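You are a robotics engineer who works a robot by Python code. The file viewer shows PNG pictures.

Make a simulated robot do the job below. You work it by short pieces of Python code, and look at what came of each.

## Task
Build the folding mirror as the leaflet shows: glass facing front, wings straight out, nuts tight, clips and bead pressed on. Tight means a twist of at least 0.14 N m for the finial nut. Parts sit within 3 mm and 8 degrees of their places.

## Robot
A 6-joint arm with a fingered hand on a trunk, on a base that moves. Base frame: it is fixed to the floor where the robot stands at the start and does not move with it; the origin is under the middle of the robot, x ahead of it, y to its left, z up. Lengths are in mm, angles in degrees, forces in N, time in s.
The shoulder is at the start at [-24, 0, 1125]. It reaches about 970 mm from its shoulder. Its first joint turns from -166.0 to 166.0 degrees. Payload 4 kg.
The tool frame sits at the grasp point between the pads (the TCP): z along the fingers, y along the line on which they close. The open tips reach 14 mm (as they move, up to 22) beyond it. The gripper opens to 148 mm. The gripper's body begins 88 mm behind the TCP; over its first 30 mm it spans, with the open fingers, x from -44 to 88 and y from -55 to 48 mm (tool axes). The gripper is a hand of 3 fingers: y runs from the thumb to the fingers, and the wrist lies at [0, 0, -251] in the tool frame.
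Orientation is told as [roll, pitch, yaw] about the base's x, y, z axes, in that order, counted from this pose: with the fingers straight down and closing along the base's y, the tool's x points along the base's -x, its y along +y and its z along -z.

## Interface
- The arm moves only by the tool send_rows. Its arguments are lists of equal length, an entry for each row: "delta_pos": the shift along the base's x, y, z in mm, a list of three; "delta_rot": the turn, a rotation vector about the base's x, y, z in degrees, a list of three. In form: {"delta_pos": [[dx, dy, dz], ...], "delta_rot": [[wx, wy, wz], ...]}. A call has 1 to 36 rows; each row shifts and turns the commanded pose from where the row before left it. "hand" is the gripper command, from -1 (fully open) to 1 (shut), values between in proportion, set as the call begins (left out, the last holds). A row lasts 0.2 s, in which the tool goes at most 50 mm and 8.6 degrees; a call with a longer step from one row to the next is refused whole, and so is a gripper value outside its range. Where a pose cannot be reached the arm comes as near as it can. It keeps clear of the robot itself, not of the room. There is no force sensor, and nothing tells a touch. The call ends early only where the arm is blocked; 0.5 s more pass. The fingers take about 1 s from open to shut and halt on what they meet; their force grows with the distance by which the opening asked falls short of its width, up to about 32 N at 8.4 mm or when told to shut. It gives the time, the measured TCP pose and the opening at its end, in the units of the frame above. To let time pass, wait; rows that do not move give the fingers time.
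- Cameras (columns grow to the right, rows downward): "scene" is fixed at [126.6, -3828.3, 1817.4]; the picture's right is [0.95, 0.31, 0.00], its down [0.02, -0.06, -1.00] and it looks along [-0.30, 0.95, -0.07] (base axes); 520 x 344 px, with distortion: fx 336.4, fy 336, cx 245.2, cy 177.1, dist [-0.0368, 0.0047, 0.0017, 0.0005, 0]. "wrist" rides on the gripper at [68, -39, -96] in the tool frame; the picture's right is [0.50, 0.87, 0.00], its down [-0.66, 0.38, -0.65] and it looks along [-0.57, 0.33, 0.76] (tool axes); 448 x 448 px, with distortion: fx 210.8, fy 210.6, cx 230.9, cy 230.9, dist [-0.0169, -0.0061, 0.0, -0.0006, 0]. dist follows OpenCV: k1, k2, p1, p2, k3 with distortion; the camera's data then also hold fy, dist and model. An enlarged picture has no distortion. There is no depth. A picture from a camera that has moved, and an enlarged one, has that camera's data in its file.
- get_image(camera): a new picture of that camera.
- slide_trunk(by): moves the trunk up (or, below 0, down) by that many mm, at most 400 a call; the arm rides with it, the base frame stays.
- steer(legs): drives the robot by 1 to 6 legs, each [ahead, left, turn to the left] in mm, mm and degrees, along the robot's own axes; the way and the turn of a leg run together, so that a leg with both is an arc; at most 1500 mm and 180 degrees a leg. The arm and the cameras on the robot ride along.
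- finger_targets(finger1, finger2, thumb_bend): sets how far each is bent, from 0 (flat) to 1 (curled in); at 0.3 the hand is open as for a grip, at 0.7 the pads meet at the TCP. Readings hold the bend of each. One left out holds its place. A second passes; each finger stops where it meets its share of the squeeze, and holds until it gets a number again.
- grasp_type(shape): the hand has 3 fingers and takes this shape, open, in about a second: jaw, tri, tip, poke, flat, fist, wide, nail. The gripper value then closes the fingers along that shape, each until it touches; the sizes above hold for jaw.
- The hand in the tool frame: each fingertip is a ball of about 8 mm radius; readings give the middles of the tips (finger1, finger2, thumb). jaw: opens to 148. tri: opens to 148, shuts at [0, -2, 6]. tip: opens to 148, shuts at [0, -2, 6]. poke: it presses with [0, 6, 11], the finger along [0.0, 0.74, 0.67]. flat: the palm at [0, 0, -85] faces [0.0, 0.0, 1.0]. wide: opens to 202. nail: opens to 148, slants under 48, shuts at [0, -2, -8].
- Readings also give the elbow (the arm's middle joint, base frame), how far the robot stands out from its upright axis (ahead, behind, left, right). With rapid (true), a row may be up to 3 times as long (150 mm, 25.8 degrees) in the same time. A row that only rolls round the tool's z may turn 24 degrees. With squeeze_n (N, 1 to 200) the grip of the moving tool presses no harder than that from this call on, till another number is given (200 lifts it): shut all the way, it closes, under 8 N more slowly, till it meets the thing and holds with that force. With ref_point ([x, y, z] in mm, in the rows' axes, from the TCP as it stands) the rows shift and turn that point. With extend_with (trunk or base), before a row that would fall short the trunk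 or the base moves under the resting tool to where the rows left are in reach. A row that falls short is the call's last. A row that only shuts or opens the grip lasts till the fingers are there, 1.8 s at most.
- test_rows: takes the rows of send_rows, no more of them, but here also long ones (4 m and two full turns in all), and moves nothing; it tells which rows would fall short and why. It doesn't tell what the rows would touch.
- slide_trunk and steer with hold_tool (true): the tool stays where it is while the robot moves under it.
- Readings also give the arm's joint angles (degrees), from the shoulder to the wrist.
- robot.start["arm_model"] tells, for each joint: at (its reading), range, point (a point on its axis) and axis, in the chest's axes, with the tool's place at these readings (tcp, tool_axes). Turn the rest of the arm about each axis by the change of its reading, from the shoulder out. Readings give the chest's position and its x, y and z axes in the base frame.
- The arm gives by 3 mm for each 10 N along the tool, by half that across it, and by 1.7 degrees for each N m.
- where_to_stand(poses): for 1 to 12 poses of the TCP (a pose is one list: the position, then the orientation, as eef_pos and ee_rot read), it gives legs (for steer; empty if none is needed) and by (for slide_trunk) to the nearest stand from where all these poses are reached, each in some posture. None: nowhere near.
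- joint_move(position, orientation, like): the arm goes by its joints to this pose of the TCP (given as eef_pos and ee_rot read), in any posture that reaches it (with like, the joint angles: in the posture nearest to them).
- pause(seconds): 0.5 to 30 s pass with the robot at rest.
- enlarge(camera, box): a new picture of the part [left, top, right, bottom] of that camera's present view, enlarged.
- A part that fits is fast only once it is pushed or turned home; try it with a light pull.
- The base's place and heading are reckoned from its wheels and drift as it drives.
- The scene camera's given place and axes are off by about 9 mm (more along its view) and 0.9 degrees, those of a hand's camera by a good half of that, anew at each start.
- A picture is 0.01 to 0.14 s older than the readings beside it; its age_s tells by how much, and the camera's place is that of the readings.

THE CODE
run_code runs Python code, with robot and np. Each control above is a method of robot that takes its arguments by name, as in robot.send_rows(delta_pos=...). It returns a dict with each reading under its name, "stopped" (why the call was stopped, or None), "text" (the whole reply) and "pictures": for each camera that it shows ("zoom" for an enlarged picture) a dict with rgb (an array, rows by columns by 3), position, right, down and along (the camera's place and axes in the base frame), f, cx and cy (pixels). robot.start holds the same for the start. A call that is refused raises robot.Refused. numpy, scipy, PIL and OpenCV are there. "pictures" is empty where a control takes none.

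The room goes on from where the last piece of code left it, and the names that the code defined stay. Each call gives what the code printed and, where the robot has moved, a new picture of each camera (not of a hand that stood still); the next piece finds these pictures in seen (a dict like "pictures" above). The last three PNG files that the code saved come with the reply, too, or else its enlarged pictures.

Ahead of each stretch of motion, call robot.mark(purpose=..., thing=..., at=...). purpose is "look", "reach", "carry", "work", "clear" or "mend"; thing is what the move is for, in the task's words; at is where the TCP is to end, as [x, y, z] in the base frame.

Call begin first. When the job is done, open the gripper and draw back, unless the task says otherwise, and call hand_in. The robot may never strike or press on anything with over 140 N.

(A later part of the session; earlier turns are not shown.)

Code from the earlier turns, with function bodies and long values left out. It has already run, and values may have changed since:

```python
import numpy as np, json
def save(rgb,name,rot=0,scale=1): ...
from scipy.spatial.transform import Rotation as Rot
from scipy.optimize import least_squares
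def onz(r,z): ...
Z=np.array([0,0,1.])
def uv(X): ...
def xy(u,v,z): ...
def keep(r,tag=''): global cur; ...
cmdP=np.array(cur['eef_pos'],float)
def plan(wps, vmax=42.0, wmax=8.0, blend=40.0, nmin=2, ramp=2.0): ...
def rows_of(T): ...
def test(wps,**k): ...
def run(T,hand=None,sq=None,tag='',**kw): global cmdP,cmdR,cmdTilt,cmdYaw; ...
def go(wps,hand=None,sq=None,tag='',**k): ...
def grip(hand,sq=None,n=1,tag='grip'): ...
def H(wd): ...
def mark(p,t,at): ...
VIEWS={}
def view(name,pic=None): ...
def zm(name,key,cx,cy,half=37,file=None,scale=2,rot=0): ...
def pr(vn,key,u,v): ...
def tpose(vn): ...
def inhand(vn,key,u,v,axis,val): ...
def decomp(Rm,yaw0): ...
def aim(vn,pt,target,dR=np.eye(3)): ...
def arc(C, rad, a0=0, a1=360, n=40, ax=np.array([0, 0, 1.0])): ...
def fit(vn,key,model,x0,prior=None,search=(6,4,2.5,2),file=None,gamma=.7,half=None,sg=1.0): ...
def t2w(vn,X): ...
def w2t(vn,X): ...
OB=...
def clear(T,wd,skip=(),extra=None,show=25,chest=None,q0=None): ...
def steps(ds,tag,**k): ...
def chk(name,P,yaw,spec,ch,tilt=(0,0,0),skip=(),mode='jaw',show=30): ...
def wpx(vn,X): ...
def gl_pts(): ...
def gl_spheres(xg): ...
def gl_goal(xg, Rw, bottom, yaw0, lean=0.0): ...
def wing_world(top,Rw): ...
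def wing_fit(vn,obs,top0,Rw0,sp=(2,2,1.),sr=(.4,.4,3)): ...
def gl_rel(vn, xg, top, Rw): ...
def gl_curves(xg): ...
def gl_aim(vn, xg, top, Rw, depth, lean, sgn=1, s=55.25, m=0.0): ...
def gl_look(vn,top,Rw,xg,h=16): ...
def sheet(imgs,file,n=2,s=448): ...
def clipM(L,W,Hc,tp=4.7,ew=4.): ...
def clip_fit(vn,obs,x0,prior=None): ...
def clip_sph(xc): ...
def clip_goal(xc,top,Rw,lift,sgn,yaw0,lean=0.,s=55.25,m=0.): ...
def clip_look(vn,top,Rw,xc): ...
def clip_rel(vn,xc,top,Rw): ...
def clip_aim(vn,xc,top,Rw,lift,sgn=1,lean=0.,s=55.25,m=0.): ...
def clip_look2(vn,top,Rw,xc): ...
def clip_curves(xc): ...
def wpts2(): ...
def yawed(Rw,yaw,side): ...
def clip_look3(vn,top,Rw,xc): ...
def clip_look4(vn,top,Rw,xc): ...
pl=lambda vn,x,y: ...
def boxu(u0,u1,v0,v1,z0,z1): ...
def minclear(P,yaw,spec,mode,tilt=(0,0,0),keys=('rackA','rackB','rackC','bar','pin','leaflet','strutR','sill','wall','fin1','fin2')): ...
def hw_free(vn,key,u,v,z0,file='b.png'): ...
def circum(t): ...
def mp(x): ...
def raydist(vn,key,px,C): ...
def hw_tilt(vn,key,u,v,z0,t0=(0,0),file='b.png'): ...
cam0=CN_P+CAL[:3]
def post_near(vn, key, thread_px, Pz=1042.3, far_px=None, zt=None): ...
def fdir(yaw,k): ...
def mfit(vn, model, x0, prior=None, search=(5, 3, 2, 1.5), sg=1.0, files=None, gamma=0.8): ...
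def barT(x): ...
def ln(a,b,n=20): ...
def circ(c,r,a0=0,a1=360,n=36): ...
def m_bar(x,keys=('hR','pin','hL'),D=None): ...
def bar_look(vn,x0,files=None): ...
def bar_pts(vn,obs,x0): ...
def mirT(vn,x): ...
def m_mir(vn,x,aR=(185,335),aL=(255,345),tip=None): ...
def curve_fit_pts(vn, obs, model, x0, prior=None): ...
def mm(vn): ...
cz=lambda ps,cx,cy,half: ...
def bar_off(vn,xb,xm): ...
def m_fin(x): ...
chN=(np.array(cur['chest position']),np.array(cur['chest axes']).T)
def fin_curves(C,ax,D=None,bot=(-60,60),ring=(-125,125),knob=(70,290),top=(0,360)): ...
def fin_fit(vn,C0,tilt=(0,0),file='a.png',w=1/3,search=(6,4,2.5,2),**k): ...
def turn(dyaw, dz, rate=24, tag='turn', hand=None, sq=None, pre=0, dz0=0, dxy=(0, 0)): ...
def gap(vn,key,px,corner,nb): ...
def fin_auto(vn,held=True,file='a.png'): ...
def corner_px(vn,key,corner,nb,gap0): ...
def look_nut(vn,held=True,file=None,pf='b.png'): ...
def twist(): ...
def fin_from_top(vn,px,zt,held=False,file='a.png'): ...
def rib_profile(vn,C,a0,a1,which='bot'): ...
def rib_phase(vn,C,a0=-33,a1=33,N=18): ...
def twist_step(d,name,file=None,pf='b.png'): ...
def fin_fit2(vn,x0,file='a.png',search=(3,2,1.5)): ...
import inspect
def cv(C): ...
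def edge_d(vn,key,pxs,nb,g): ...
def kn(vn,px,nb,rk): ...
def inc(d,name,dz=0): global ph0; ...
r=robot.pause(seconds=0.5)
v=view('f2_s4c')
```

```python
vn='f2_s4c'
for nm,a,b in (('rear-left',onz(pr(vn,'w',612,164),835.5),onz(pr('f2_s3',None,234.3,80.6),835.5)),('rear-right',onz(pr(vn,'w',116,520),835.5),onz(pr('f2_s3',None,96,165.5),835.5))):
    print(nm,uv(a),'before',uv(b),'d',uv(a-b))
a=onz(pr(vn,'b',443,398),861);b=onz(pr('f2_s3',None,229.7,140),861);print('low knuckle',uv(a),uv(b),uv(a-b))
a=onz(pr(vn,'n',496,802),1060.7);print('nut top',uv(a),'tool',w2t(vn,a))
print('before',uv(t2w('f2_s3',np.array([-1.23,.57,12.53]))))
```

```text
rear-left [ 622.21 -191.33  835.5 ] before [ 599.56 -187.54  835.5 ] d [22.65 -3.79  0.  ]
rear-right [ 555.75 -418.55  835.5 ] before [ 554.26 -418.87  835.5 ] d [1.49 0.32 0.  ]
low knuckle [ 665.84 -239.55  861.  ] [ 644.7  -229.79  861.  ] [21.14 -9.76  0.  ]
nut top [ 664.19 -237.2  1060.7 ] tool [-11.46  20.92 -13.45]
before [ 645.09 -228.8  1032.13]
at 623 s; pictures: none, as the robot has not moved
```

```python
import io,contextlib
for k in ['f1_t5','f1_o','f1_c','f1_g7','f1_s1','f1_s2','f1_s3','f1_g8','f1_s4','f1_s5','f1_s6','f2_t5a','f2_t5b','f2_t5c','f2_g','f2_s1','f2_s2','f2_s3']:
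    v=VIEWS[k]
    try:
        with contextlib.redirect_stdout(io.StringIO()):
            n_=fin_auto(k,k not in('f1_o','f1_c'),None)
        rp=rib_phase(k,n_)
    except Exception as e: n_=None;rp=str(e)
    yc=decomp(v['cmdR'],0)[0]
    ye=np.degrees(Rot.from_matrix(v['Rm']@v['cmdR'].T).as_rotvec())[2];y2=np.degrees(Rot.from_matrix(v['R2']@v['cmdR'].T).as_rotvec())[2]
    t=v['tips'];a=(np.degrees(np.arctan2(t[:,1],t[:,0]))-[30,150,270]+180)%360-180
    print(k,'yaw',round(yc,1),'err',round(ye,2),round(y2,2),'j7',v['q'][-1],'nut',n_,'ribs',[float(p[0]) for p in rp] if n_ is not None else rp,'lag',a.round(1),'r',np.hypot(t[:,0],t[:,1]).round(1))
```

```text
f1_t5 yaw 145.0 err 0.2 0.15 j7 162.5 nut [-0.04  0.77 13.83] ribs [4.6, 4.1] lag [-2.5 -2.5 -1. ] r [18.8 17.3 17.6]
f1_o yaw -95.0 err -0.1 -0.09 j7 42.6 nut [-2.42  1.31 10.78] ribs [7.5, -6.3] lag [-0.3  1.4 -1.4] r [30.6 30.9 29.6]
f1_c yaw -95.0 err -0.0 -0.0 j7 41.1 nut [-0.63  1.34 14.24] ribs [-4.3, -4.3] lag [-0.3 -0.6 -1.4] r [30.6 29.9 29.6]
f1_g7 yaw -95.0 err -0.1 -0.16 j7 40.6 nut [ 0.18  0.11 14.05] ribs [-5.3, -5.0] lag [-0.6 -2.8  2.6] r [18.4 17.7 17.5]
f1_s1 yaw -103.0 err 0.1 0.14 j7 48.4 nut [ 0.44 -0.3  13.87] ribs [6.9, 7.0] lag [-7.5 -2.8  2.6] r [18.5 15.7 17.5]
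f1_s2 yaw -112.0 err 0.2 0.21 j7 57.3 nut [ 0.16 -0.12 14.16] ribs [-2.6, -2.3] lag [-7.5 -6.5  1.3] r [18.5 16.3 18.3]
f1_s3 yaw -121.0 err 0.6 0.47 j7 66.0 nut [ 1.29 -0.78 14.89] ribs [9.2, 9.7] lag [-0.4 -1.7 -1.8] r [18.6 15.  18.8]
f1_g8 yaw -88.0 err 0.0 -0.06 j7 33.5 nut [ 1.02  0.3  13.33] ribs [2.3, 2.3] lag [-1.5 -1.3 -0.6] r [18.9 16.2 17.9]
f1_s4 yaw -97.0 err 0.3 0.27 j7 42.1 nut [ 0.43 -0.3  13.53] ribs [-6.9, -7.0] lag [-7.2 -7.  -0.6] r [17.8 16.8 17.9]
f1_s5 yaw -105.0 err 0.3 0.22 j7 50.2 nut [ 0.25  0.18 13.52] ribs [5.4, 5.2] lag [-10.2  -1.9  -1. ] r [18.  16.5 17.4]
f1_s6 yaw -113.0 err 0.6 0.51 j7 58.3 nut [ 0.59  0.33 13.58] ribs [-2.0, -2.1] lag [-13.3  -5.4  -1. ] r [18.8 16.1 17.4]
f2_t5a yaw 83.0 err 0.4 0.27 j7 -104.3 nut [-0.39  0.13 12.5 ] ribs [4.9, 4.8] lag [ 1.3 -2.2  0.3] r [17.9 17.3 17.7]
f2_t5b yaw 33.0 err 0.2 0.1 j7 -54.4 nut [-0.33  0.3  12.53] ribs [5.4, 5.2] lag [ 2.2 -2.2  0.3] r [17.8 17.3 17.7]
f2_t5c yaw -17.0 err -0.1 -0.06 j7 -4.3 nut [-0.95 -0.22 13.09] ribs [-0.6, -0.5] lag [-1.7 -2.6  0.6] r [17.3 17.8 18.8]
f2_g yaw -17.0 err 0.1 0.17 j7 -4.5 nut [-1.37  0.23 12.69] ribs [0.1, 0.2] lag [ 1.  -2.7  2.7] r [16.1 18.3 17. ]
f2_s1 yaw -25.0 err 0.2 0.24 j7 3.5 nut [-1.23  0.26 12.78] ribs [-1.0, -1.1] lag [ 1.  -5.7  2.7] r [16.1 17.5 17. ]
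f2_s2 yaw -33.0 err 0.5 0.41 j7 11.4 nut [-1.32  0.69 12.59] ribs [-3.6, -3.8] lag [ 1.  -9.   2.7] r [16.1 17.6 17. ]
f2_s3 yaw -41.0 err 0.4 0.4 j7 19.4 nut [-1.23  0.57 12.53] ribs [-4.0, -3.9] lag [ 1.  -9.   2.7] r [16.1 17.6 17. ]
at 623 s; pictures: none, as the robot has not moved
```

```python
print(OB['wL'][0],OB['wL'][1],OB['bead'][0],uv(OB['bead'][0]))
NL=xy(664.4,-237.6,1032)
away=cmdP-NL;away[2]=0;away/=np.linalg.norm(away)
up1=cmdP+away*1.5+[0,0,33]
mark('mend','left finial nut',up1)
r=go([(cmdP+away*1.5+[0,0,6],None),(up1,None)],tag='f2_up',vmax=16,blend=4)
tg=xy(664.2,-237.8,1048.9)
mark('mend','left finial nut',tg)
r=go([(tg+[0,0,33],-35.),(tg+[0,0,12],-35.)],hand=H(44),sq=20,tag='f2_h2',vmax=12,wmax=6,blend=6)
v=view('f2_h2');v['sp']=(1.5,.2);zm('f2_h2','f',231,205,50,'a.png');print(cur['fingertips'])
```

```text
[663.21 140.25 935.76] [ 5.9 44.9 83.2] [513.83 240.48 830.  ] [567. -19. 830.]
f2_up t 625.1 pos [673.5, 87.3, 1078.2] uv [ 639.73 -227.98 1078.2 ] rot [-0.3, -0.1, -50.9] w 8.6 j [-38.0, -3.7, 0.0, 122.8, -5.7, 55.3, 29.8] stop None
   err(meas-cmd) uv [-1.18  0.48 -3.16] rot [-0.27  0.17  0.1 ] chest [484.0, -244.4, 1130.4]
f2_h2 t 626.8 pos [699.7, 88.0, 1058.2] uv [ 663.39 -239.25 1058.2 ] rot [0.0, -0.2, -34.9] w 43.8 j [-34.1, -0.4, 0.0, 122.5, -5.7, 51.7, 10.2] stop None
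   err(meas-cmd) uv [-0.81 -1.45 -2.7 ] rot [-0.11 -0.16  0.1 ] chest [483.9, -244.5, 1130.4]
[[26.2, 15.2, 6.1], [-25.9, 15.1, 5.7], [-0.2, -29.7, 6.1]]
at 627 s; pictures: scene, wrist, a.png
```

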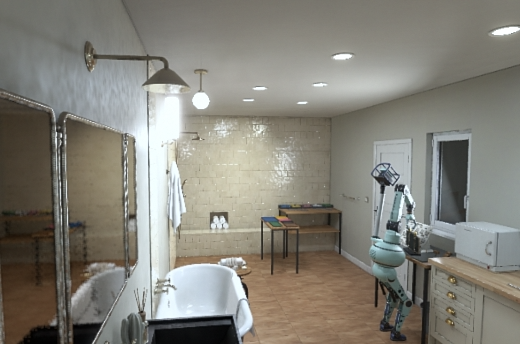

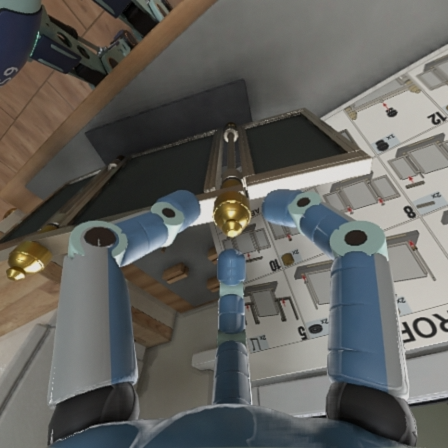

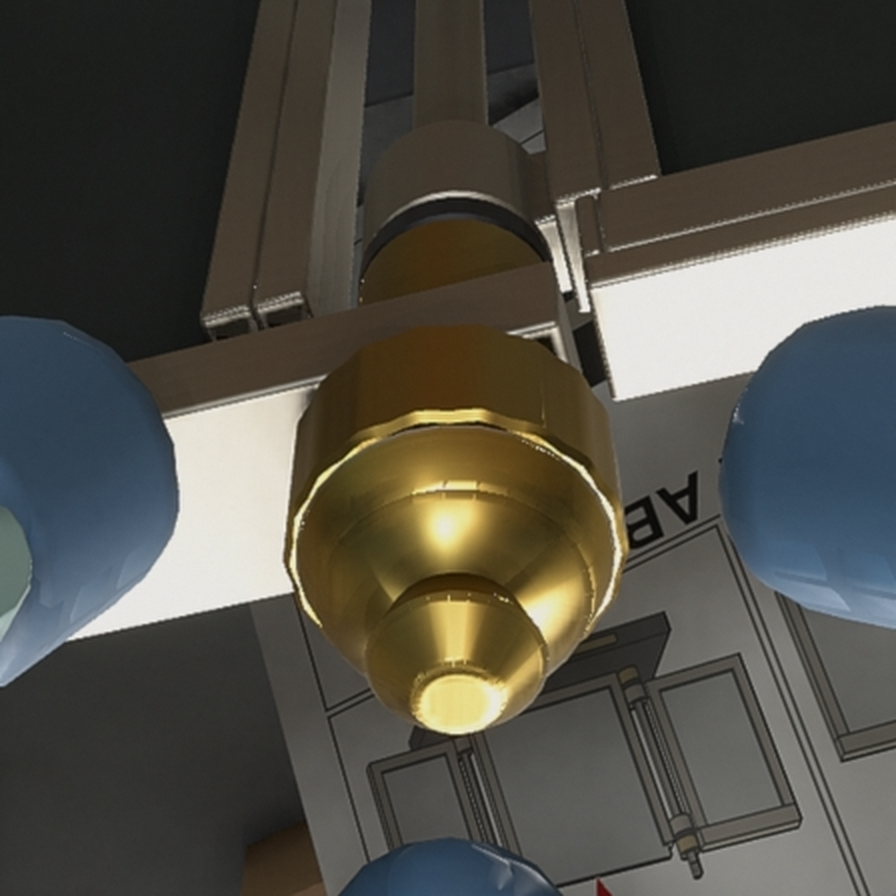

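```python
vn='f2_h2';ax=tpose(vn)[0].T@(-Z)
g=inhand(vn,'f',459,703,2,-2.5)+ax*28.75;print(g)
x,rms=fit(vn,'f',lambda C:fin_curves(C,ax),g,file='a.png',search=(6,4,2,1.5));print(x,rms,uv(t2w(vn,x)))
w=aim(vn,np.array([-.2,.3,13.6]),t2w(vn,x));print(uv(w[0]),w[1:])
if rms<.9 and np.linalg.norm(w[0]-tg)<4:
    mark('mend','left finial nut',w[0])
    r=go([(w[0],-35.)],hand=H(34),tag='f2_d2',vmax=6)
    nb=look_nut('f2_d2',held=False,file='a.png',pf=None);print(rib_phase('f2_d2',nb))
```

```text
[ 1.18  0.47 26.25]
[ 1.08  0.46 26.18] 0.5597923127818939 [ 664.36 -238.25 1032.44]
[ 663.75 -236.63 1048.31] (np.float64(-35.0), array([0., 0., 0.]))
f2_d2 t 628.3 pos [698.9, 90.7, 1044.6] uv [ 663.9  -236.48 1044.6 ] rot [0.0, -0.2, -34.9] w 33.9 j [-34.1, 0.8, 0.0, 123.6, -5.9, 49.6, 10.6] stop None
   err(meas-cmd) uv [ 0.15  0.15 -3.71] rot [-0.11 -0.16  0.1 ] chest [483.9, -244.4, 1130.4]
[[23.1, 13.3, 6.0], [-23.0, 13.4, 6.0], [0.6, -26.2, 6.1]]
nut [-0.24  0.77 13.76] rms 0.6 world [ 664.86 -237.29 1031.86]
[(np.float64(8.4), np.float64(0.141)), (np.float64(8.1), np.float64(0.125))]
at 628 s; pictures: scene, wrist, a.png
```

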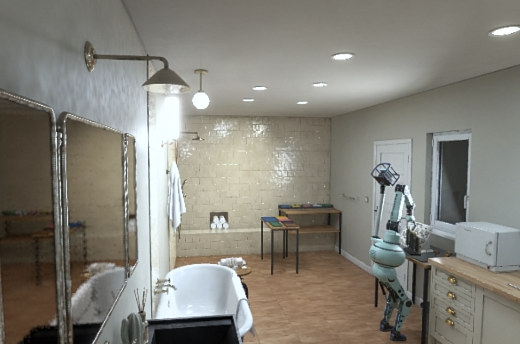

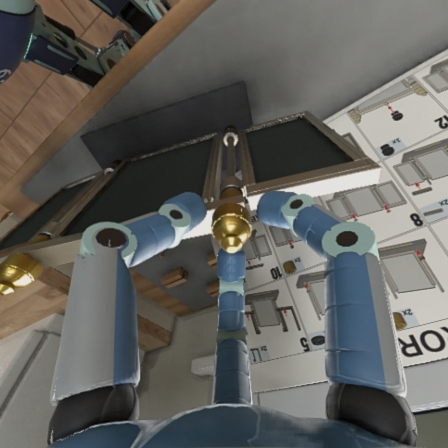

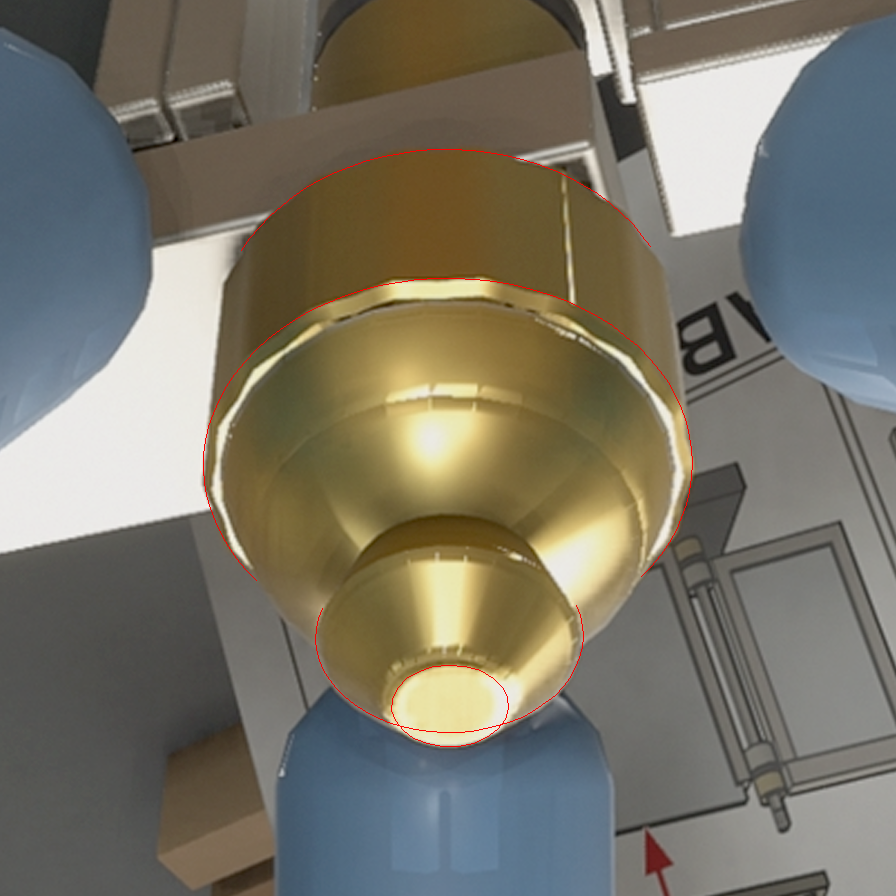

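```python
mark('work','left finial nut',cmdP)
r=grip(H(15),20,n=3,tag='f2_g2');twist()
nb=look_nut('f2_g2',file=None,pf=None);print(rib_phase('f2_g2',nb))
nb=twist_step(-7,'f2_s5',pf='a.png')
```

```text
f2_g2 t 630.2 pos [698.9, 89.9, 1045.9] uv [ 663.54 -237.19 1045.9 ] rot [0.0, -0.2, -34.9] w 22.7 j [-34.2, 0.8, 0.0, 123.6, -5.9, 49.5, 10.7] stop None
   err(meas-cmd) uv [-0.22 -0.56 -2.41] rot [-0.11 -0.16  0.1 ] chest [486.0, -244.8, 1128.5]
finger angles [ 2.7 -1.  -0.6] mean 0.3 r [17.2 17.9 17.8] z [5.  5.2 5.6]
[[14.5, 9.3, 5.0], [-15.3, 9.2, 5.2], [-0.2, -17.8, 5.6]]
nut [-0.54  0.29 13.13] rms 0.59 world [ 664.46 -237.73 1032.35]
[(np.float64(7.9), np.float64(0.141)), (np.float64(7.9), np.float64(0.131))]
f2_s5 t 631.0 pos [700.5, 90.3, 1044.5] uv [ 665.15 -237.56 1044.5 ] rot [0.1, -0.1, -42.0] w 22.6 j [-33.9, 0.8, 0.0, 123.6, -5.7, 49.5, 17.4] stop None
   err(meas-cmd) uv [ 1.39 -0.93 -3.81] rot [ 0.01 -0.14  0.  ] chest [485.9, -244.5, 1128.5]
finger angles [-6.2 -3.4 -0.6] mean -3.4 r [17.8 16.9 17.8] z [5.1 4.6 5.6]
[[16.3, 7.2, 5.1], [-14.1, 9.3, 4.6], [-0.2, -17.8, 5.6]]
nut [ 0.21  0.01 13.  ] rms 0.55 world [ 665.37 -237.54 1031.68]
ribs [(np.float64(1.5), np.float64(0.126)), (np.float64(1.2), np.float64(0.124))]
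at 631 s; pictures: scene, wrist, a.png
```

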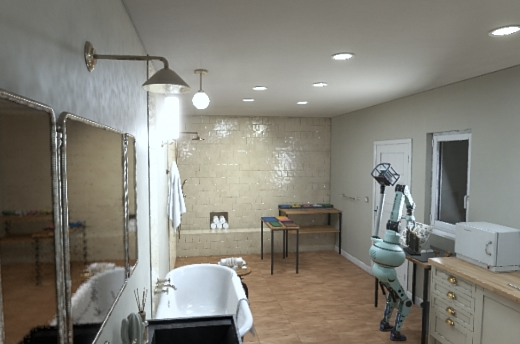

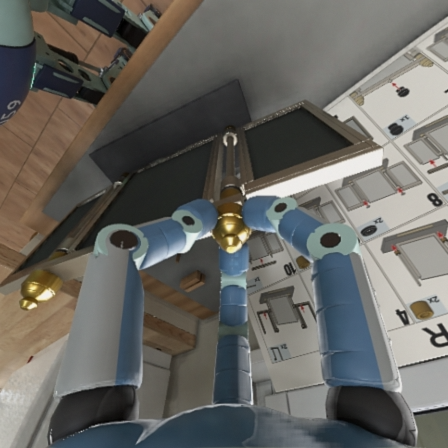

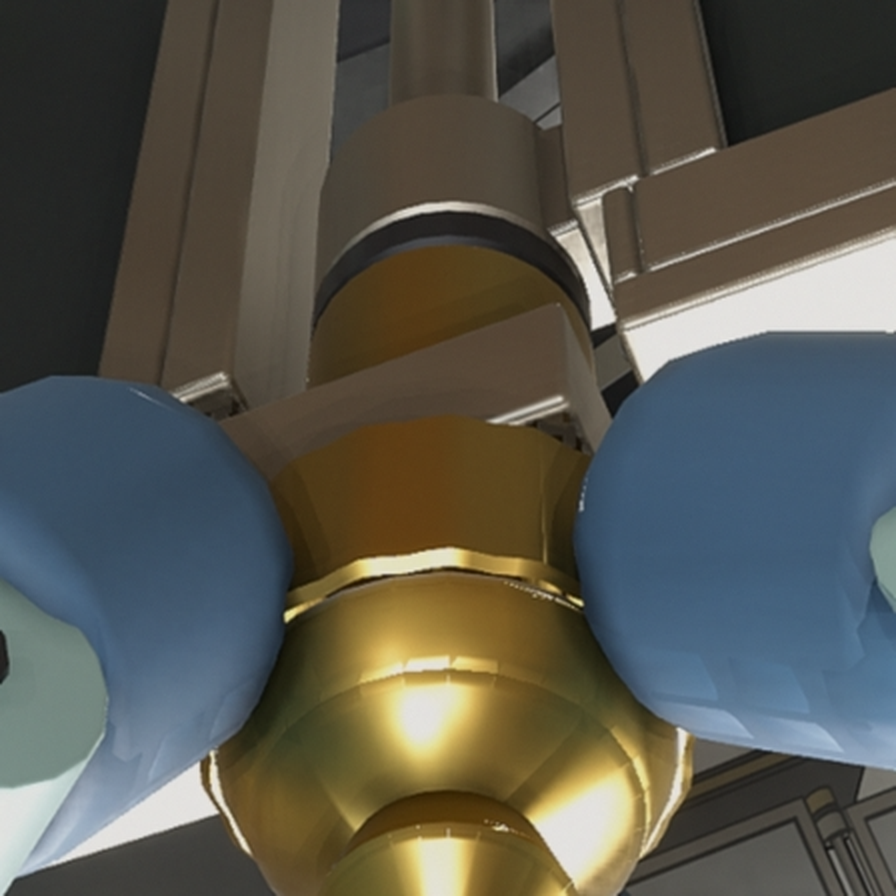

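```python
nb=twist_step(-6,'f2_s6',pf='a.png')
```

```text
f2_s6 t 631.9 pos [700.5, 90.4, 1044.6] uv [ 665.19 -237.47 1044.6 ] rot [0.0, -0.1, -47.7] w 22.6 j [-33.9, 0.8, 0.0, 123.5, -5.7, 49.6, 22.9] stop None
   err(meas-cmd) uv [ 1.44 -0.84 -3.71] rot [-0.07 -0.07  0.3 ] chest [485.9, -244.6, 1128.5]
finger angles [-12.  -10.5  -0.6] mean -7.7 r [17.1 16.2 17.8] z [4.5 5.1 5.6]
[[16.3, 5.3, 4.5], [-12.3, 10.5, 5.1], [-0.2, -17.8, 5.6]]
nut [ 0.07 -0.07 13.09] rms 0.54 world [ 664.67 -237.66 1031.78]
ribs [(np.float64(-4.6), np.float64(0.136)), (np.float64(-4.6), np.float64(0.122))]
at 632 s; pictures: scene, wrist, a.png
```

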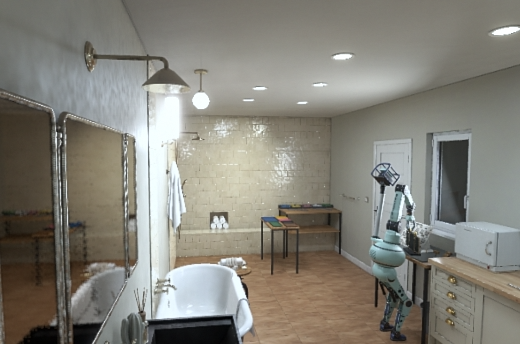

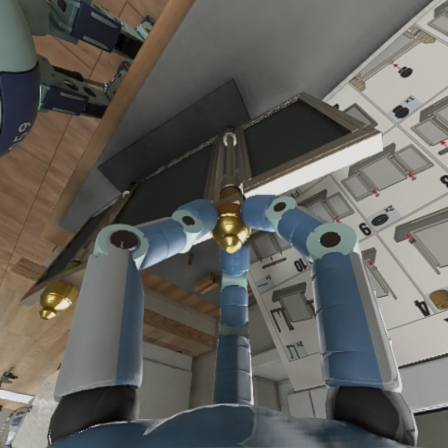

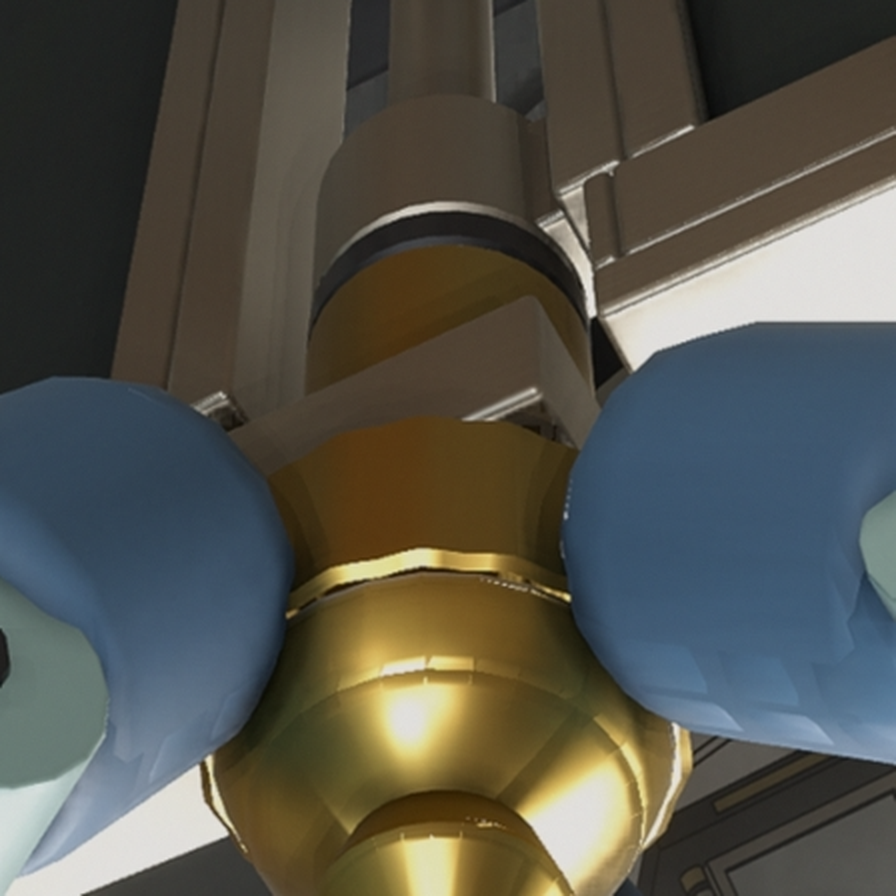

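```python
zm('f2_s6','l',400,85,45,'a.png',rot=0)
for k,px in (('f2_t4a',(403,35)),('f2_t5c',(400,15)),('f2_t4b',(58,79))):
    print(k,uv(onz(pr(k,None,*px),832)))
print(OB['bead'],[k for k in VIEWS if 'bead' in k])
from PIL import Image
ims=[]
for k,px in (('f2_t4a',(403,35)),('f2_t4b',(58,79))):
    im=VIEWS[k]['pic']['rgb'];ims.append(np.array(Image.fromarray(im[px[1]-28:px[1]+28,px[0]-28:px[0]+28]).resize((448,448),Image.BICUBIC)))
Image.fromarray((np.sqrt(np.hstack(ims)/255)*255).astype(np.uint8)).save('b.png')
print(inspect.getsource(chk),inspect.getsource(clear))
```

```text
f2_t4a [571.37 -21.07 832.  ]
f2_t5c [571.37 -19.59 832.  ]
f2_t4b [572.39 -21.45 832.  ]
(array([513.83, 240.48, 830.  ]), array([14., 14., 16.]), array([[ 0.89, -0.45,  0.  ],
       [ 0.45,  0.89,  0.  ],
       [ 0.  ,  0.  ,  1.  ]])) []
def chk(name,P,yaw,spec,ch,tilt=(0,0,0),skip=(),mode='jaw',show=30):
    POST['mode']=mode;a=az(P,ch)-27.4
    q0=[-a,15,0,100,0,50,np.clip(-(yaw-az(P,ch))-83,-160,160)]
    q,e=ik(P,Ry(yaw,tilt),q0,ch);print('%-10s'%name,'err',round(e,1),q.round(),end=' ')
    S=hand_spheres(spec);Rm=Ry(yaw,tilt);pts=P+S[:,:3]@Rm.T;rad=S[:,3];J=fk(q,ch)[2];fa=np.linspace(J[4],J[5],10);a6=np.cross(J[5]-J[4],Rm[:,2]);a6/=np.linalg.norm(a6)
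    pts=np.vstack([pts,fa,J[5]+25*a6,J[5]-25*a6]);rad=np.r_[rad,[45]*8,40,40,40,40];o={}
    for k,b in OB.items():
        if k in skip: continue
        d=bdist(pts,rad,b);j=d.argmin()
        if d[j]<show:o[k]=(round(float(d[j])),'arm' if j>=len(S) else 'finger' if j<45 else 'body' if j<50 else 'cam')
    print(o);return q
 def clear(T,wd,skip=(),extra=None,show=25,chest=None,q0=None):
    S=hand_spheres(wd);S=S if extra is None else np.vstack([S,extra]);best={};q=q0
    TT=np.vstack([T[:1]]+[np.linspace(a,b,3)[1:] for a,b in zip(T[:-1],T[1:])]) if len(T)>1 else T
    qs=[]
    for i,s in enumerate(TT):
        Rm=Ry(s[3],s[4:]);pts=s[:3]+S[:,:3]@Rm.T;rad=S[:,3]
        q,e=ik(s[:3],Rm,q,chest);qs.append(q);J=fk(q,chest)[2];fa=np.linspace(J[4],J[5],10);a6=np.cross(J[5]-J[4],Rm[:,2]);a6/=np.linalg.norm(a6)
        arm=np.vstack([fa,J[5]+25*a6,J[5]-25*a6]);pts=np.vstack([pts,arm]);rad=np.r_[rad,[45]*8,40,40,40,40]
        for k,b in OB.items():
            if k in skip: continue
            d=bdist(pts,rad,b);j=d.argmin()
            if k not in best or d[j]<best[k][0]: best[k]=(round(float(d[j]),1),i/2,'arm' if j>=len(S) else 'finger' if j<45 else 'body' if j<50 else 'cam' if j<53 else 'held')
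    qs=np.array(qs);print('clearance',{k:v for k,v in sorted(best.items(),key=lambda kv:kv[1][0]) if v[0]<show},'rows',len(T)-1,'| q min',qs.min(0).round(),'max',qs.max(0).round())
at 632 s; pictures: a.png, b.png
```

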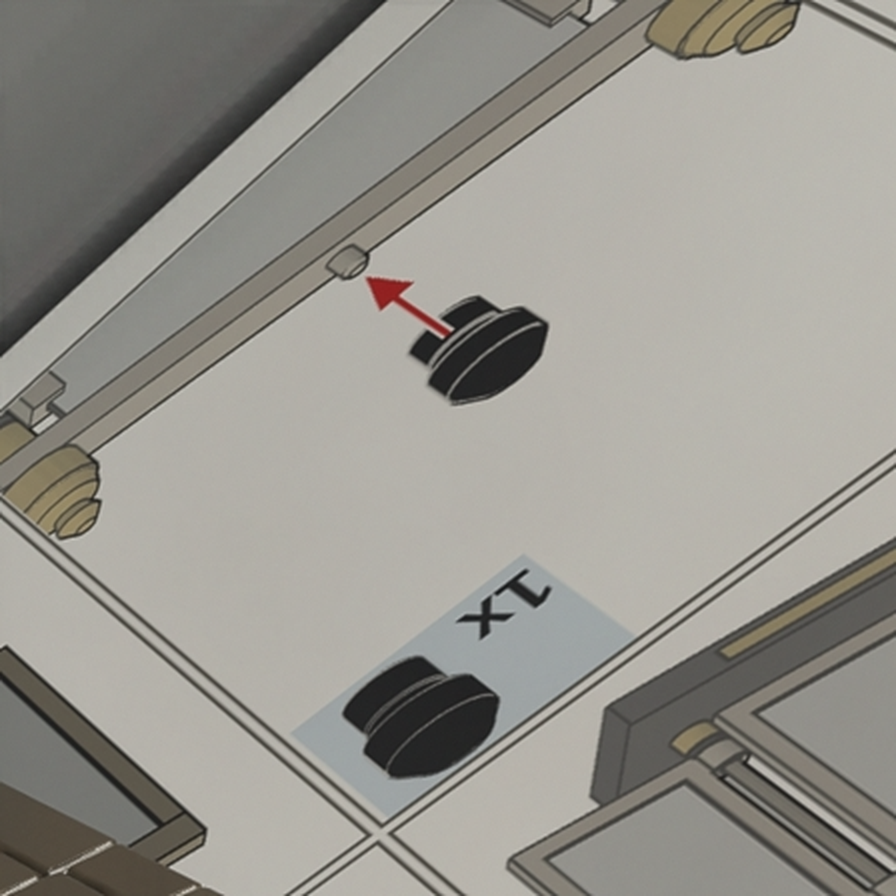

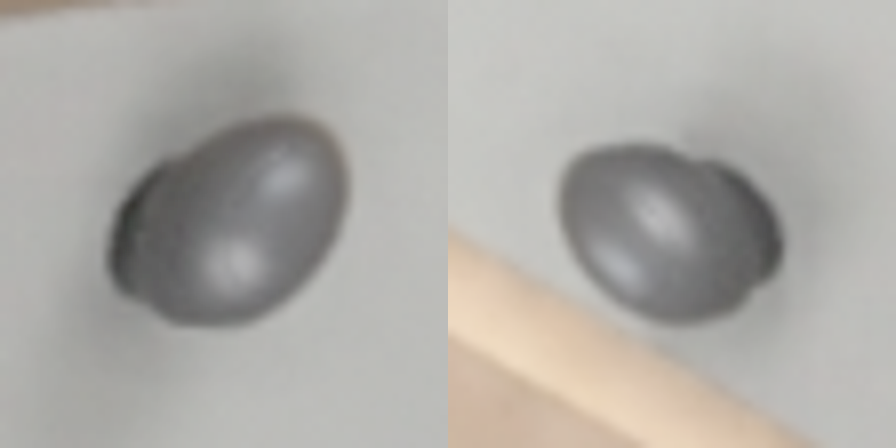

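```python
piv=xy(555,-418.7,0);Rz_=Rot.from_euler('z',-5.6,degrees=True).as_matrix()
for k in ['postR','postL','base','bar','fin1','pin','wR','wL','frame','glass','foot']:
    c_,h_,R_=OB[k];OB[k]=(piv+Rz_@(c_-piv),h_,Rz_@R_);print(k,uv(OB[k][0]),h_)
OB['fin2']=(xy(664.7,-237.6,1046),np.array([13,13,15.]),np.eye(3))
OB['bead']=(xy(571.6,-21,829),np.array([14,14,15.]),np.eye(3))
BH=xy(571.0,-21.0,880)
p0=cmdP.copy()
wps=[(p0+[0,0,8],-42.),(p0+[0,0,50],-42.),(xy(600,-120,1085),-52.),(xy(571,-30,960),-60.),(BH,-60.)]
T=plan(wps,vmax=38,blend=45);clear(T,56,chest=chN,q0=cur['joint angles'],skip=('fin2','bar','postL'),show=40);print(len(T))
test(wps+[(BH-[0,0,45],-60.)])
```

```text
postR [ 609.15 -408.28  939.5 ] [  4.    4.  104.5]
postL [ 660.94 -240.07  939.5 ] [  4.    4.  104.5]
base [ 635.04 -324.17  824.75] [ 51.   120.    10.75]
bar [ 635.89 -324.43 1025.1 ] [10.  98.5  5.3]
fin1 [ 610.43 -408.76 1045.  ] [13. 13. 15.]
pin [ 635.89 -324.43 1035.  ] [3.5 3.5 4.7]
wR [ 594.4  -461.25  935.49] [ 5.9 44.9 83.2]
wL [ 677.8  -187.    935.76] [ 5.9 44.9 83.2]
frame [ 635.04 -324.17  922.  ] [ 6. 76. 87.]
glass [ 635.04 -324.17  927.75] [ 2.   70.   92.75]
foot [ 852.83 -158.32  816.  ] [ 94.  210.5   2. ]
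clearance {'wL': (14.8, 0.0, 'finger'), 'glass': (26.4, 0.0, 'finger'), 'bead': (26.4, 13.0, 'finger'), 'frame': (32.2, 0.0, 'finger')} rows 13 | q min [-62.  -3.   0. 111. -12.  33.  17.] max [-34.  33.   0. 123.  -5.  58.  70.]
14
14 rows: would fall short: row 7, 8, 9, 10, 11 (row 7: the arm would meet the robot's body; short by 5.0 mm and 0.0 degrees; another posture of the arm reaches the last pose; with extend_with the robot looks for a place from which the rows are in reach)
fingertips at the last pose, as now bent (base frame): [[516.0, 257.0, 827.0], [535.0, 235.0, 827.0], [503.0, 231.0, 827.0]]
at 632 s; pictures: scene, wrist
```

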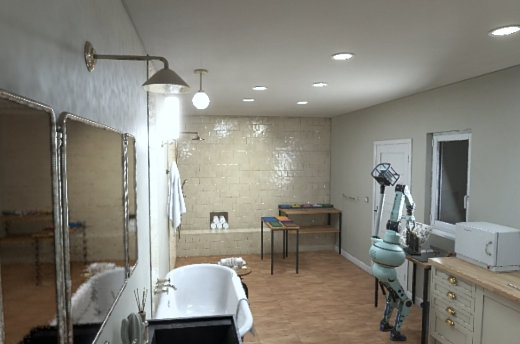

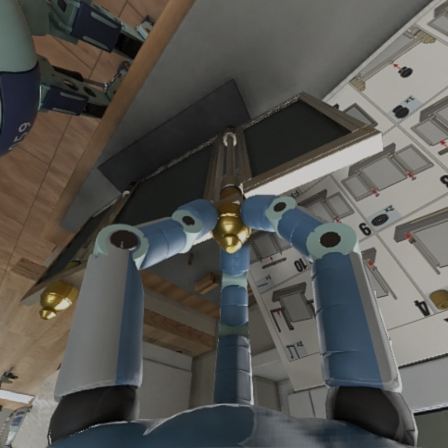

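```python
print(uv(np.array(cur['chest position'])))
def tst(wps):
    T=plan(wps,vmax=38,blend=45);dp,dr=rows_of(T);r=robot.test_rows(delta_pos=dp.tolist(),delta_rot=dr.tolist());print(r['text'].split('\n')[0][:260]);return T
for ya in (-42.,-60.,-90.,-120.,0.):
    print(ya,end=' ')
    T=tst([(p0+[0,0,8],-42.),(p0+[0,0,50],-42.),(xy(625,-110,1085),(ya-42)/2),(xy(590,-25,980),ya),(BH,ya),(BH-[0,0,45],ya)])
print(np.c_[np.array([uv(t) for t in T[:,:3]]),T[:,3]].round())
```

```text
[ 321.89 -438.53 1128.5 ]
-42.0 every row is in reach
-60.0 every row is in reach
-90.0 every row is in reach
-120.0 every row is in reach
0.0 every row is in reach
[[ 664. -237. 1048.  -48.]
 [ 664. -237. 1051.  -46.]
 [ 664. -237. 1070.  -42.]
 [ 658. -218. 1094.  -39.]
 [ 648. -184. 1093.  -33.]
 [ 637. -150. 1089.  -28.]
 [ 627. -117. 1079.  -22.]
 [ 617.  -90. 1059.  -16.]
 [ 608.  -68. 1033.  -11.]
 [ 599.  -46. 1006.   -5.]
 [ 590.  -31.  975.   -1.]
 [ 583.  -24.  941.   -0.]
 [ 576.  -22.  906.    0.]
 [ 572.  -21.  871.    0.]
 [ 571.  -21.  844.    0.]
 [ 571.  -21.  835.    0.]]
at 632 s; pictures: scene, wrist
```

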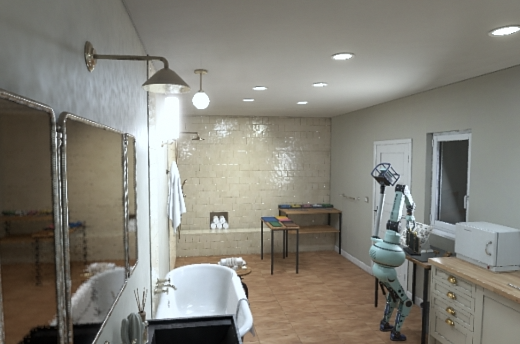

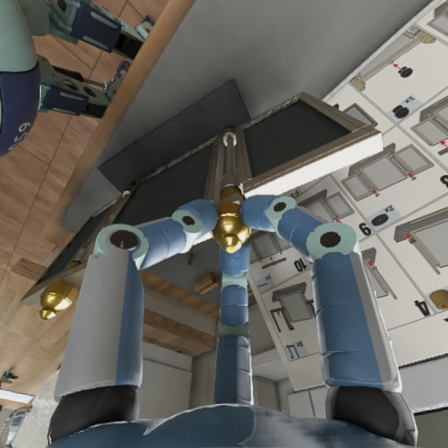

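```python
BH=xy(571.0,-21.0,878)
wps=[(p0+[0,0,8],-45.),(p0+[0,0,52],-45.),(xy(628,-110,1085),-45.),(xy(592,-25,980),-45.),(BH,-45.)]
T=plan(wps,vmax=36,blend=40);T=np.vstack([T[:1],T[:1]+np.r_[0,0,0,2,0,0,0],T[1:]]);T[2,3]=-45.5
clear(T,60,chest=chN,q0=cur['joint angles'],skip=('bar','postL'),show=30)
print(np.c_[np.array([uv(t) for t in T[:6,:3]]),T[:6,3]].round())
dp,dr=rows_of(T);rt=robot.test_rows(delta_pos=dp.tolist(),delta_rot=dr.tolist())['text'].split('\n')[0];print(rt)
if 'every row' in rt:
    mark('reach','bead',BH)
    r=run(T,hand=H(60),sq=12,tag='bd_hov')
    v=view('bd_hov');v['sp']=(1.5,.2);zm('bd_hov','f',231,185,40,'a.png')
```

```text
clearance {'fin2': (11.8, 2.5, 'finger'), 'wL': (14.8, 0.0, 'finger'), 'bead': (25.6, 15.0, 'finger'), 'glass': (27.1, 1.0, 'finger')} rows 15 | q min [-62.  -2.   0. 108. -12.  33.  20.] max [-34.  33.   0. 123.  -5.  59.  55.]
[[ 664. -237. 1048.  -48.]
 [ 664. -237. 1048.  -46.]
 [ 664. -237. 1054.  -46.]
 [ 664. -237. 1080.  -45.]
 [ 657. -212. 1096.  -45.]
 [ 647. -179. 1093.  -45.]]
every row is in reach
bd_hov t 635.3 pos [517.5, 239.0, 873.2] uv [569.6  -21.99 873.2 ] rot [-0.1, -0.1, -45.2] w 60.4 j [-61.6, 33.7, 0.0, 111.3, -12.7, 32.1, 55.3] stop None
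   err(meas-cmd) uv [-1.4  -0.99 -4.8 ] rot [-0.14  0.   -0.2 ] chest [486.0, -245.1, 1128.5]
at 635 s; pictures: scene, wrist, a.png
```

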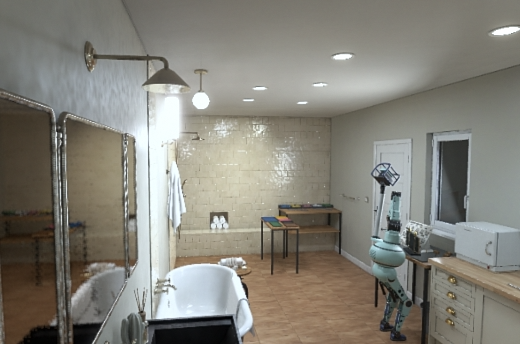

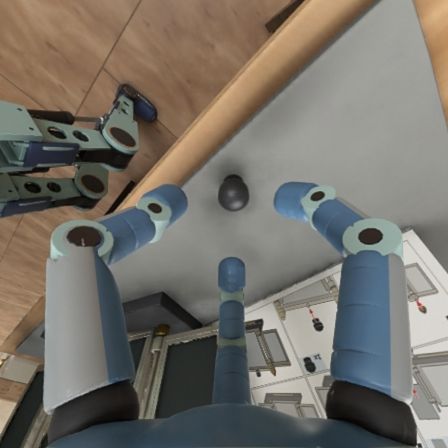

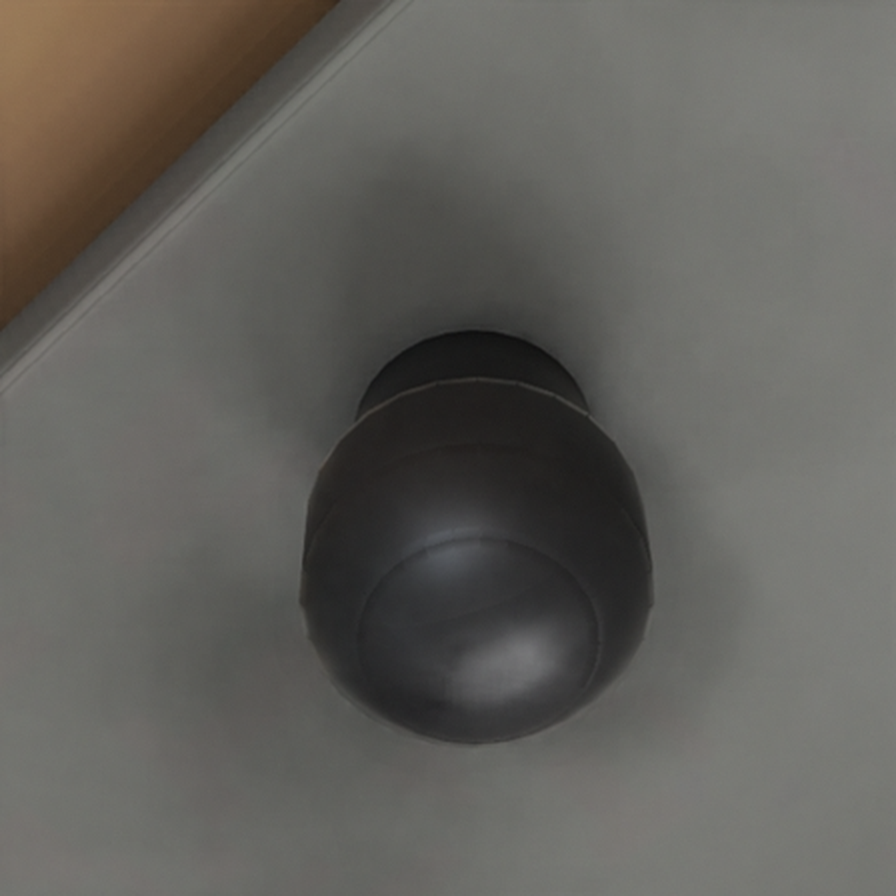

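```python
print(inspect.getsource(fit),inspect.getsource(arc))
vn='bd_hov';ax=tpose(vn)[0].T@(-Z);P0=w2t(vn,xy(571.6,-21,814.3));print(P0,ax)
P_={'foot':[(358,415),(375,378),(410,347),(472,330),(535,347),(572,378),(588,412)],
 'lo':[(322,465),(345,428),(388,397),(435,381),(477,377),(520,382),(562,398),(600,425),(630,465)],
 'hi':[(300,598),(305,560),(332,503),(400,457),(478,443),(555,460),(625,505),(648,560),(654,600),(647,637),(307,637)],
 'top':[(358,640),(372,590),(410,555),(478,538),(550,557),(588,592),(602,640),(585,690),(372,690)]}
def res(x):
    c=P0+np.r_[x[:2],0];c=c-ax*((c-P0)@ax);out=[]
    for k,(r_,h_) in zip(P_,[(x[2],0),(x[3],x[4]),(x[3],x[5]),(x[6],x[7])]):
        for p in P_[k]:
            d=inhand(vn,'f',*p,2,0)-cam0;cc=c-h_*ax;X=cam0+d*((cc-cam0)@ax)/(d@ax);out.append(np.linalg.norm(X-cc)-r_)
    return out
s=least_squares(res,[0,0,8.5,12,10,17,8,22]);print(s.x,np.std(s.fun));c=P0+np.r_[s.x[:2],0];print('centre',c,uv(t2w(vn,c)))
```

```text
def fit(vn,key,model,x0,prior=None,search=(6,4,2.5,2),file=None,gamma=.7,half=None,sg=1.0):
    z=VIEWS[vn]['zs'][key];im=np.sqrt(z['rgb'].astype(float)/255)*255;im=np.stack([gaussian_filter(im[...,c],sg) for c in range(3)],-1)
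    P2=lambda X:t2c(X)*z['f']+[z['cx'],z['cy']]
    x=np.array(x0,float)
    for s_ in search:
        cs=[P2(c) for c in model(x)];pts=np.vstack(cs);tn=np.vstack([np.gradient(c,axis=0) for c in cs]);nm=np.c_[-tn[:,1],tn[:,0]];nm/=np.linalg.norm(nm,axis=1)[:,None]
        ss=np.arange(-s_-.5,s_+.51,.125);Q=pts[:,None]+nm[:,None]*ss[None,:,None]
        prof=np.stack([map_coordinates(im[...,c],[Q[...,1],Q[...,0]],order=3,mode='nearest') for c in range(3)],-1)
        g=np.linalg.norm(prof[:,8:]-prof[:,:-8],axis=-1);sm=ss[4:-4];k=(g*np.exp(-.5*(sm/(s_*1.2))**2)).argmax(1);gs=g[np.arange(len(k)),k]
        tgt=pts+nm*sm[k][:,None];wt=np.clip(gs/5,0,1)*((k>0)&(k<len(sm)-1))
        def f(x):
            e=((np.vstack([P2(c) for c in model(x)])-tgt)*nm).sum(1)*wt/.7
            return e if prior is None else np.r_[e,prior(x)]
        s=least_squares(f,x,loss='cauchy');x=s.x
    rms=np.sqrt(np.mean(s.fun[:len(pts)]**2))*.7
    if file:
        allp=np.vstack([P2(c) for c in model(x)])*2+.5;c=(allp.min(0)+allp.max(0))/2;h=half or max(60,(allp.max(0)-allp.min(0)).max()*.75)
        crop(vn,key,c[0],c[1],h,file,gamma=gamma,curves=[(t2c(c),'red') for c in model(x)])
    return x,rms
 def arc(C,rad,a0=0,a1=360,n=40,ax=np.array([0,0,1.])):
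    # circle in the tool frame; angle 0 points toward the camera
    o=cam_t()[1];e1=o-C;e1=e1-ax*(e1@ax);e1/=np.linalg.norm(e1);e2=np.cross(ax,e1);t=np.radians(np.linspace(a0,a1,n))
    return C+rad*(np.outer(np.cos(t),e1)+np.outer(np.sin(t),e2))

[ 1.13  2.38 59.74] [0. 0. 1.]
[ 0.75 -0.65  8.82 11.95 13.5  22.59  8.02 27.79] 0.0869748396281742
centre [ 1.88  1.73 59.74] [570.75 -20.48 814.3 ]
at 635 s; pictures: none, as the robot has not moved
```

```python
BE=dict(rf=8.82,R=11.95,h1=13.5,h2=22.6,rt=8.0,ht=27.8)
Bw=t2w(vn,c)
w=aim(vn,np.array([-.2,.3,23.6]),Bw);print(uv(w[0]))
mark('reach','bead',w[0])
r=go([(w[0]+[0,0,18],-45.),(w[0],-45.)],hand=H(38),tag='bd_down',vmax=14,blend=8)
def bead_curves(C,ax,held=False):
    a=38 if held else 60
    cs=[arc(C-.1*ax,BE['rf'],-45,45,20,ax),arc(C-BE['h1']*ax,BE['R'],-a,a,24,ax),arc(C-BE['ht']*ax,BE['rt'],0,360,40,ax)]
    cs+=[arc(C-BE['h2']*ax,BE['R'],88,125,14,ax),arc(C-BE['h2']*ax,BE['R'],235,272,14,ax)]
    return cs
v=view('bd_down');v['sp']=(1.5,.2);zm('bd_down','f',231,222,42,'b.png');ax=tpose('bd_down')[0].T@(-Z)
x,rms=fit('bd_down','f',lambda C:bead_curves(C,ax),w2t('bd_down',Bw),file='a.png',search=(8,5,3,2),gamma=.55);print(x,rms,uv(t2w('bd_down',x)),cur['fingertips'])
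```

```text
[571.71 -18.65 841.86]
bd_down t 637.2 pos [518.3, 243.5, 839.4] uv [572.36 -18.34 839.4 ] rot [-0.1, -0.1, -45.2] w 37.8 j [-61.0, 38.4, 0.0, 110.2, -14.1, 28.5, 56.4] stop None
   err(meas-cmd) uv [ 0.65  0.31 -2.46] rot [-0.14  0.   -0.2 ] chest [485.9, -245.0, 1128.5]
[-0.91 -1.57 24.46] 0.6621801149565144 [571.21 -20.37 815.27] [[23.1, 12.9, 6.0], [-22.4, 12.7, 6.2], [-0.4, -26.4, 5.7]]
at 637 s; pictures: scene, wrist, b.png, a.png
```

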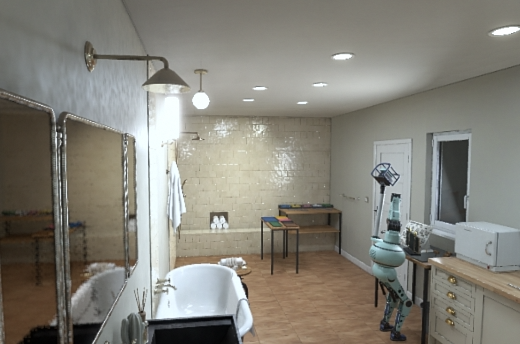

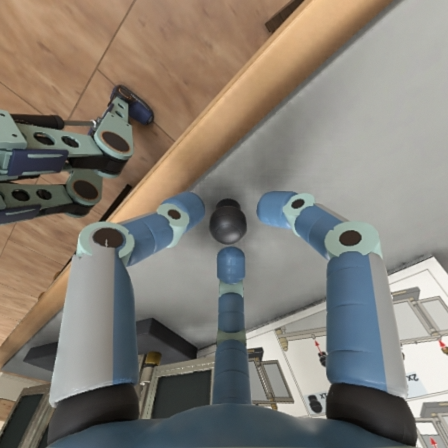

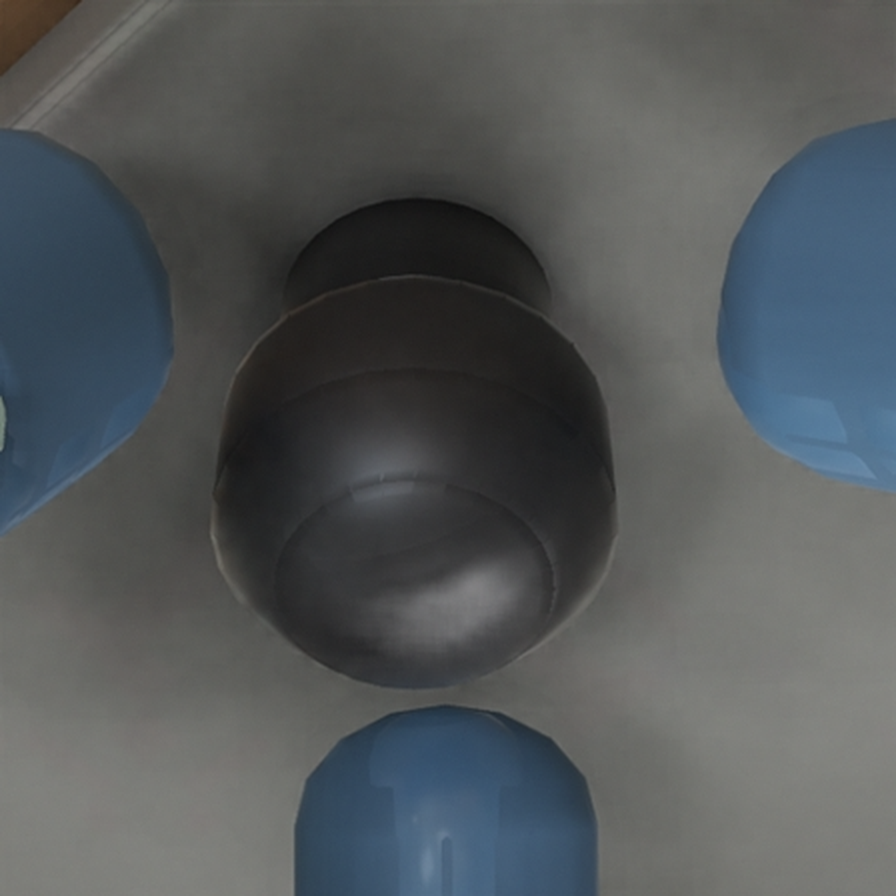

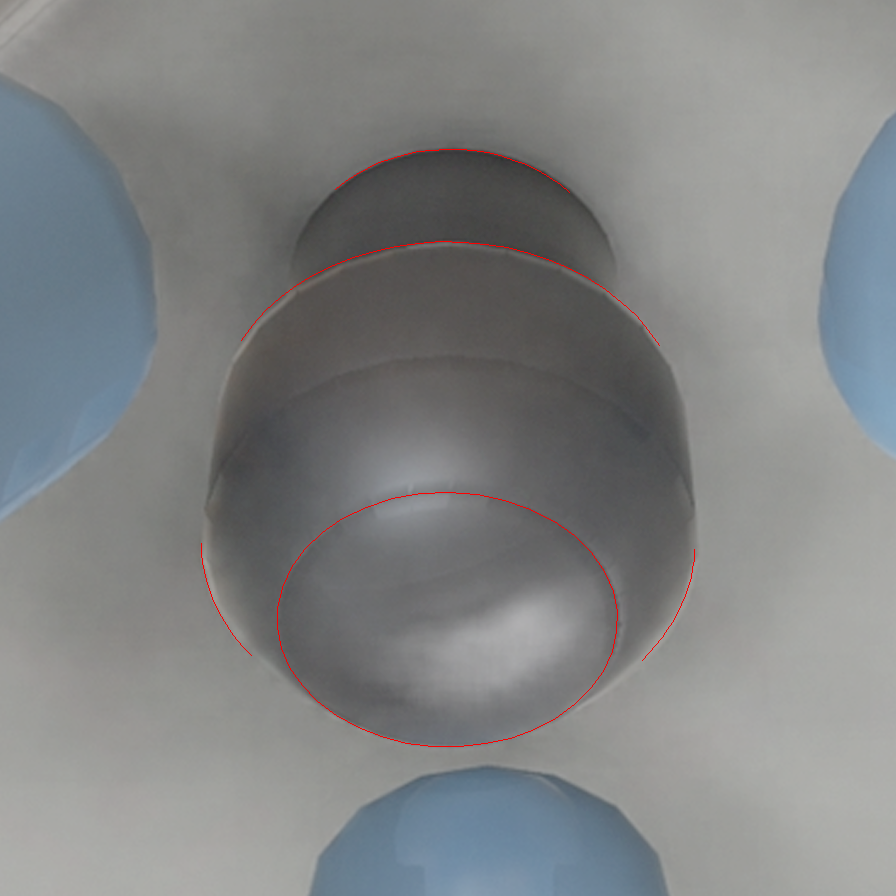

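```python
w=aim('bd_down',np.array([-.2,.3,23.5]),t2w('bd_down',x));print(uv(w[0]))
mark('reach','bead',w[0])
r=steps([w[0]-cmdP],'bd_ctr',hand=H(33))
r=grip(H(12),14,n=4,tag='bd_grip');twist()
v=view('bd_grip');v['sp']=(1.5,.2);zm('bd_grip','f',231,222,42,'b.png');ax=tpose('bd_grip')[0].T@(-Z)
xb,rms=fit('bd_grip','f',lambda C:bead_curves(C,ax,True),[-.2,.3,23.5],file='a.png',search=(8,5,3,2),gamma=.55);print(xb,rms,uv(t2w('bd_grip',xb)))
```

```text
[570.14 -19.9  840.9 ]
bd_ctr t 637.9 pos [516.5, 240.6, 836.2] uv [569.43 -20.11 836.2 ] rot [-0.1, -0.1, -45.2] w 33.6 j [-61.1, 38.4, 0.0, 110.6, -14.3, 28.1, 56.7] stop None
   err(meas-cmd) uv [-0.71 -0.21 -4.7 ] rot [-0.14  0.   -0.2 ] chest [485.9, -245.0, 1128.5]
bd_grip t 639.4 pos [516.5, 240.8, 836.7] uv [569.53 -19.93 836.7 ] rot [-0.1, -0.1, -45.2] w 26.0 j [-61.1, 38.4, 0.0, 110.6, -14.3, 28.2, 56.7] stop None
   err(meas-cmd) uv [-0.62 -0.03 -4.2 ] rot [-0.14  0.   -0.2 ] chest [485.9, -245.0, 1128.5]
finger angles [-3.3  4.6 -0.3] mean 0.3 r [16.9 17.  18.1] z [3.5 4.1 4.2]
[-1.68  0.34 23.86] 0.6874439199645284 [570.98 -22.42 814.26]
at 639 s; pictures: scene, wrist, b.png, a.png
```

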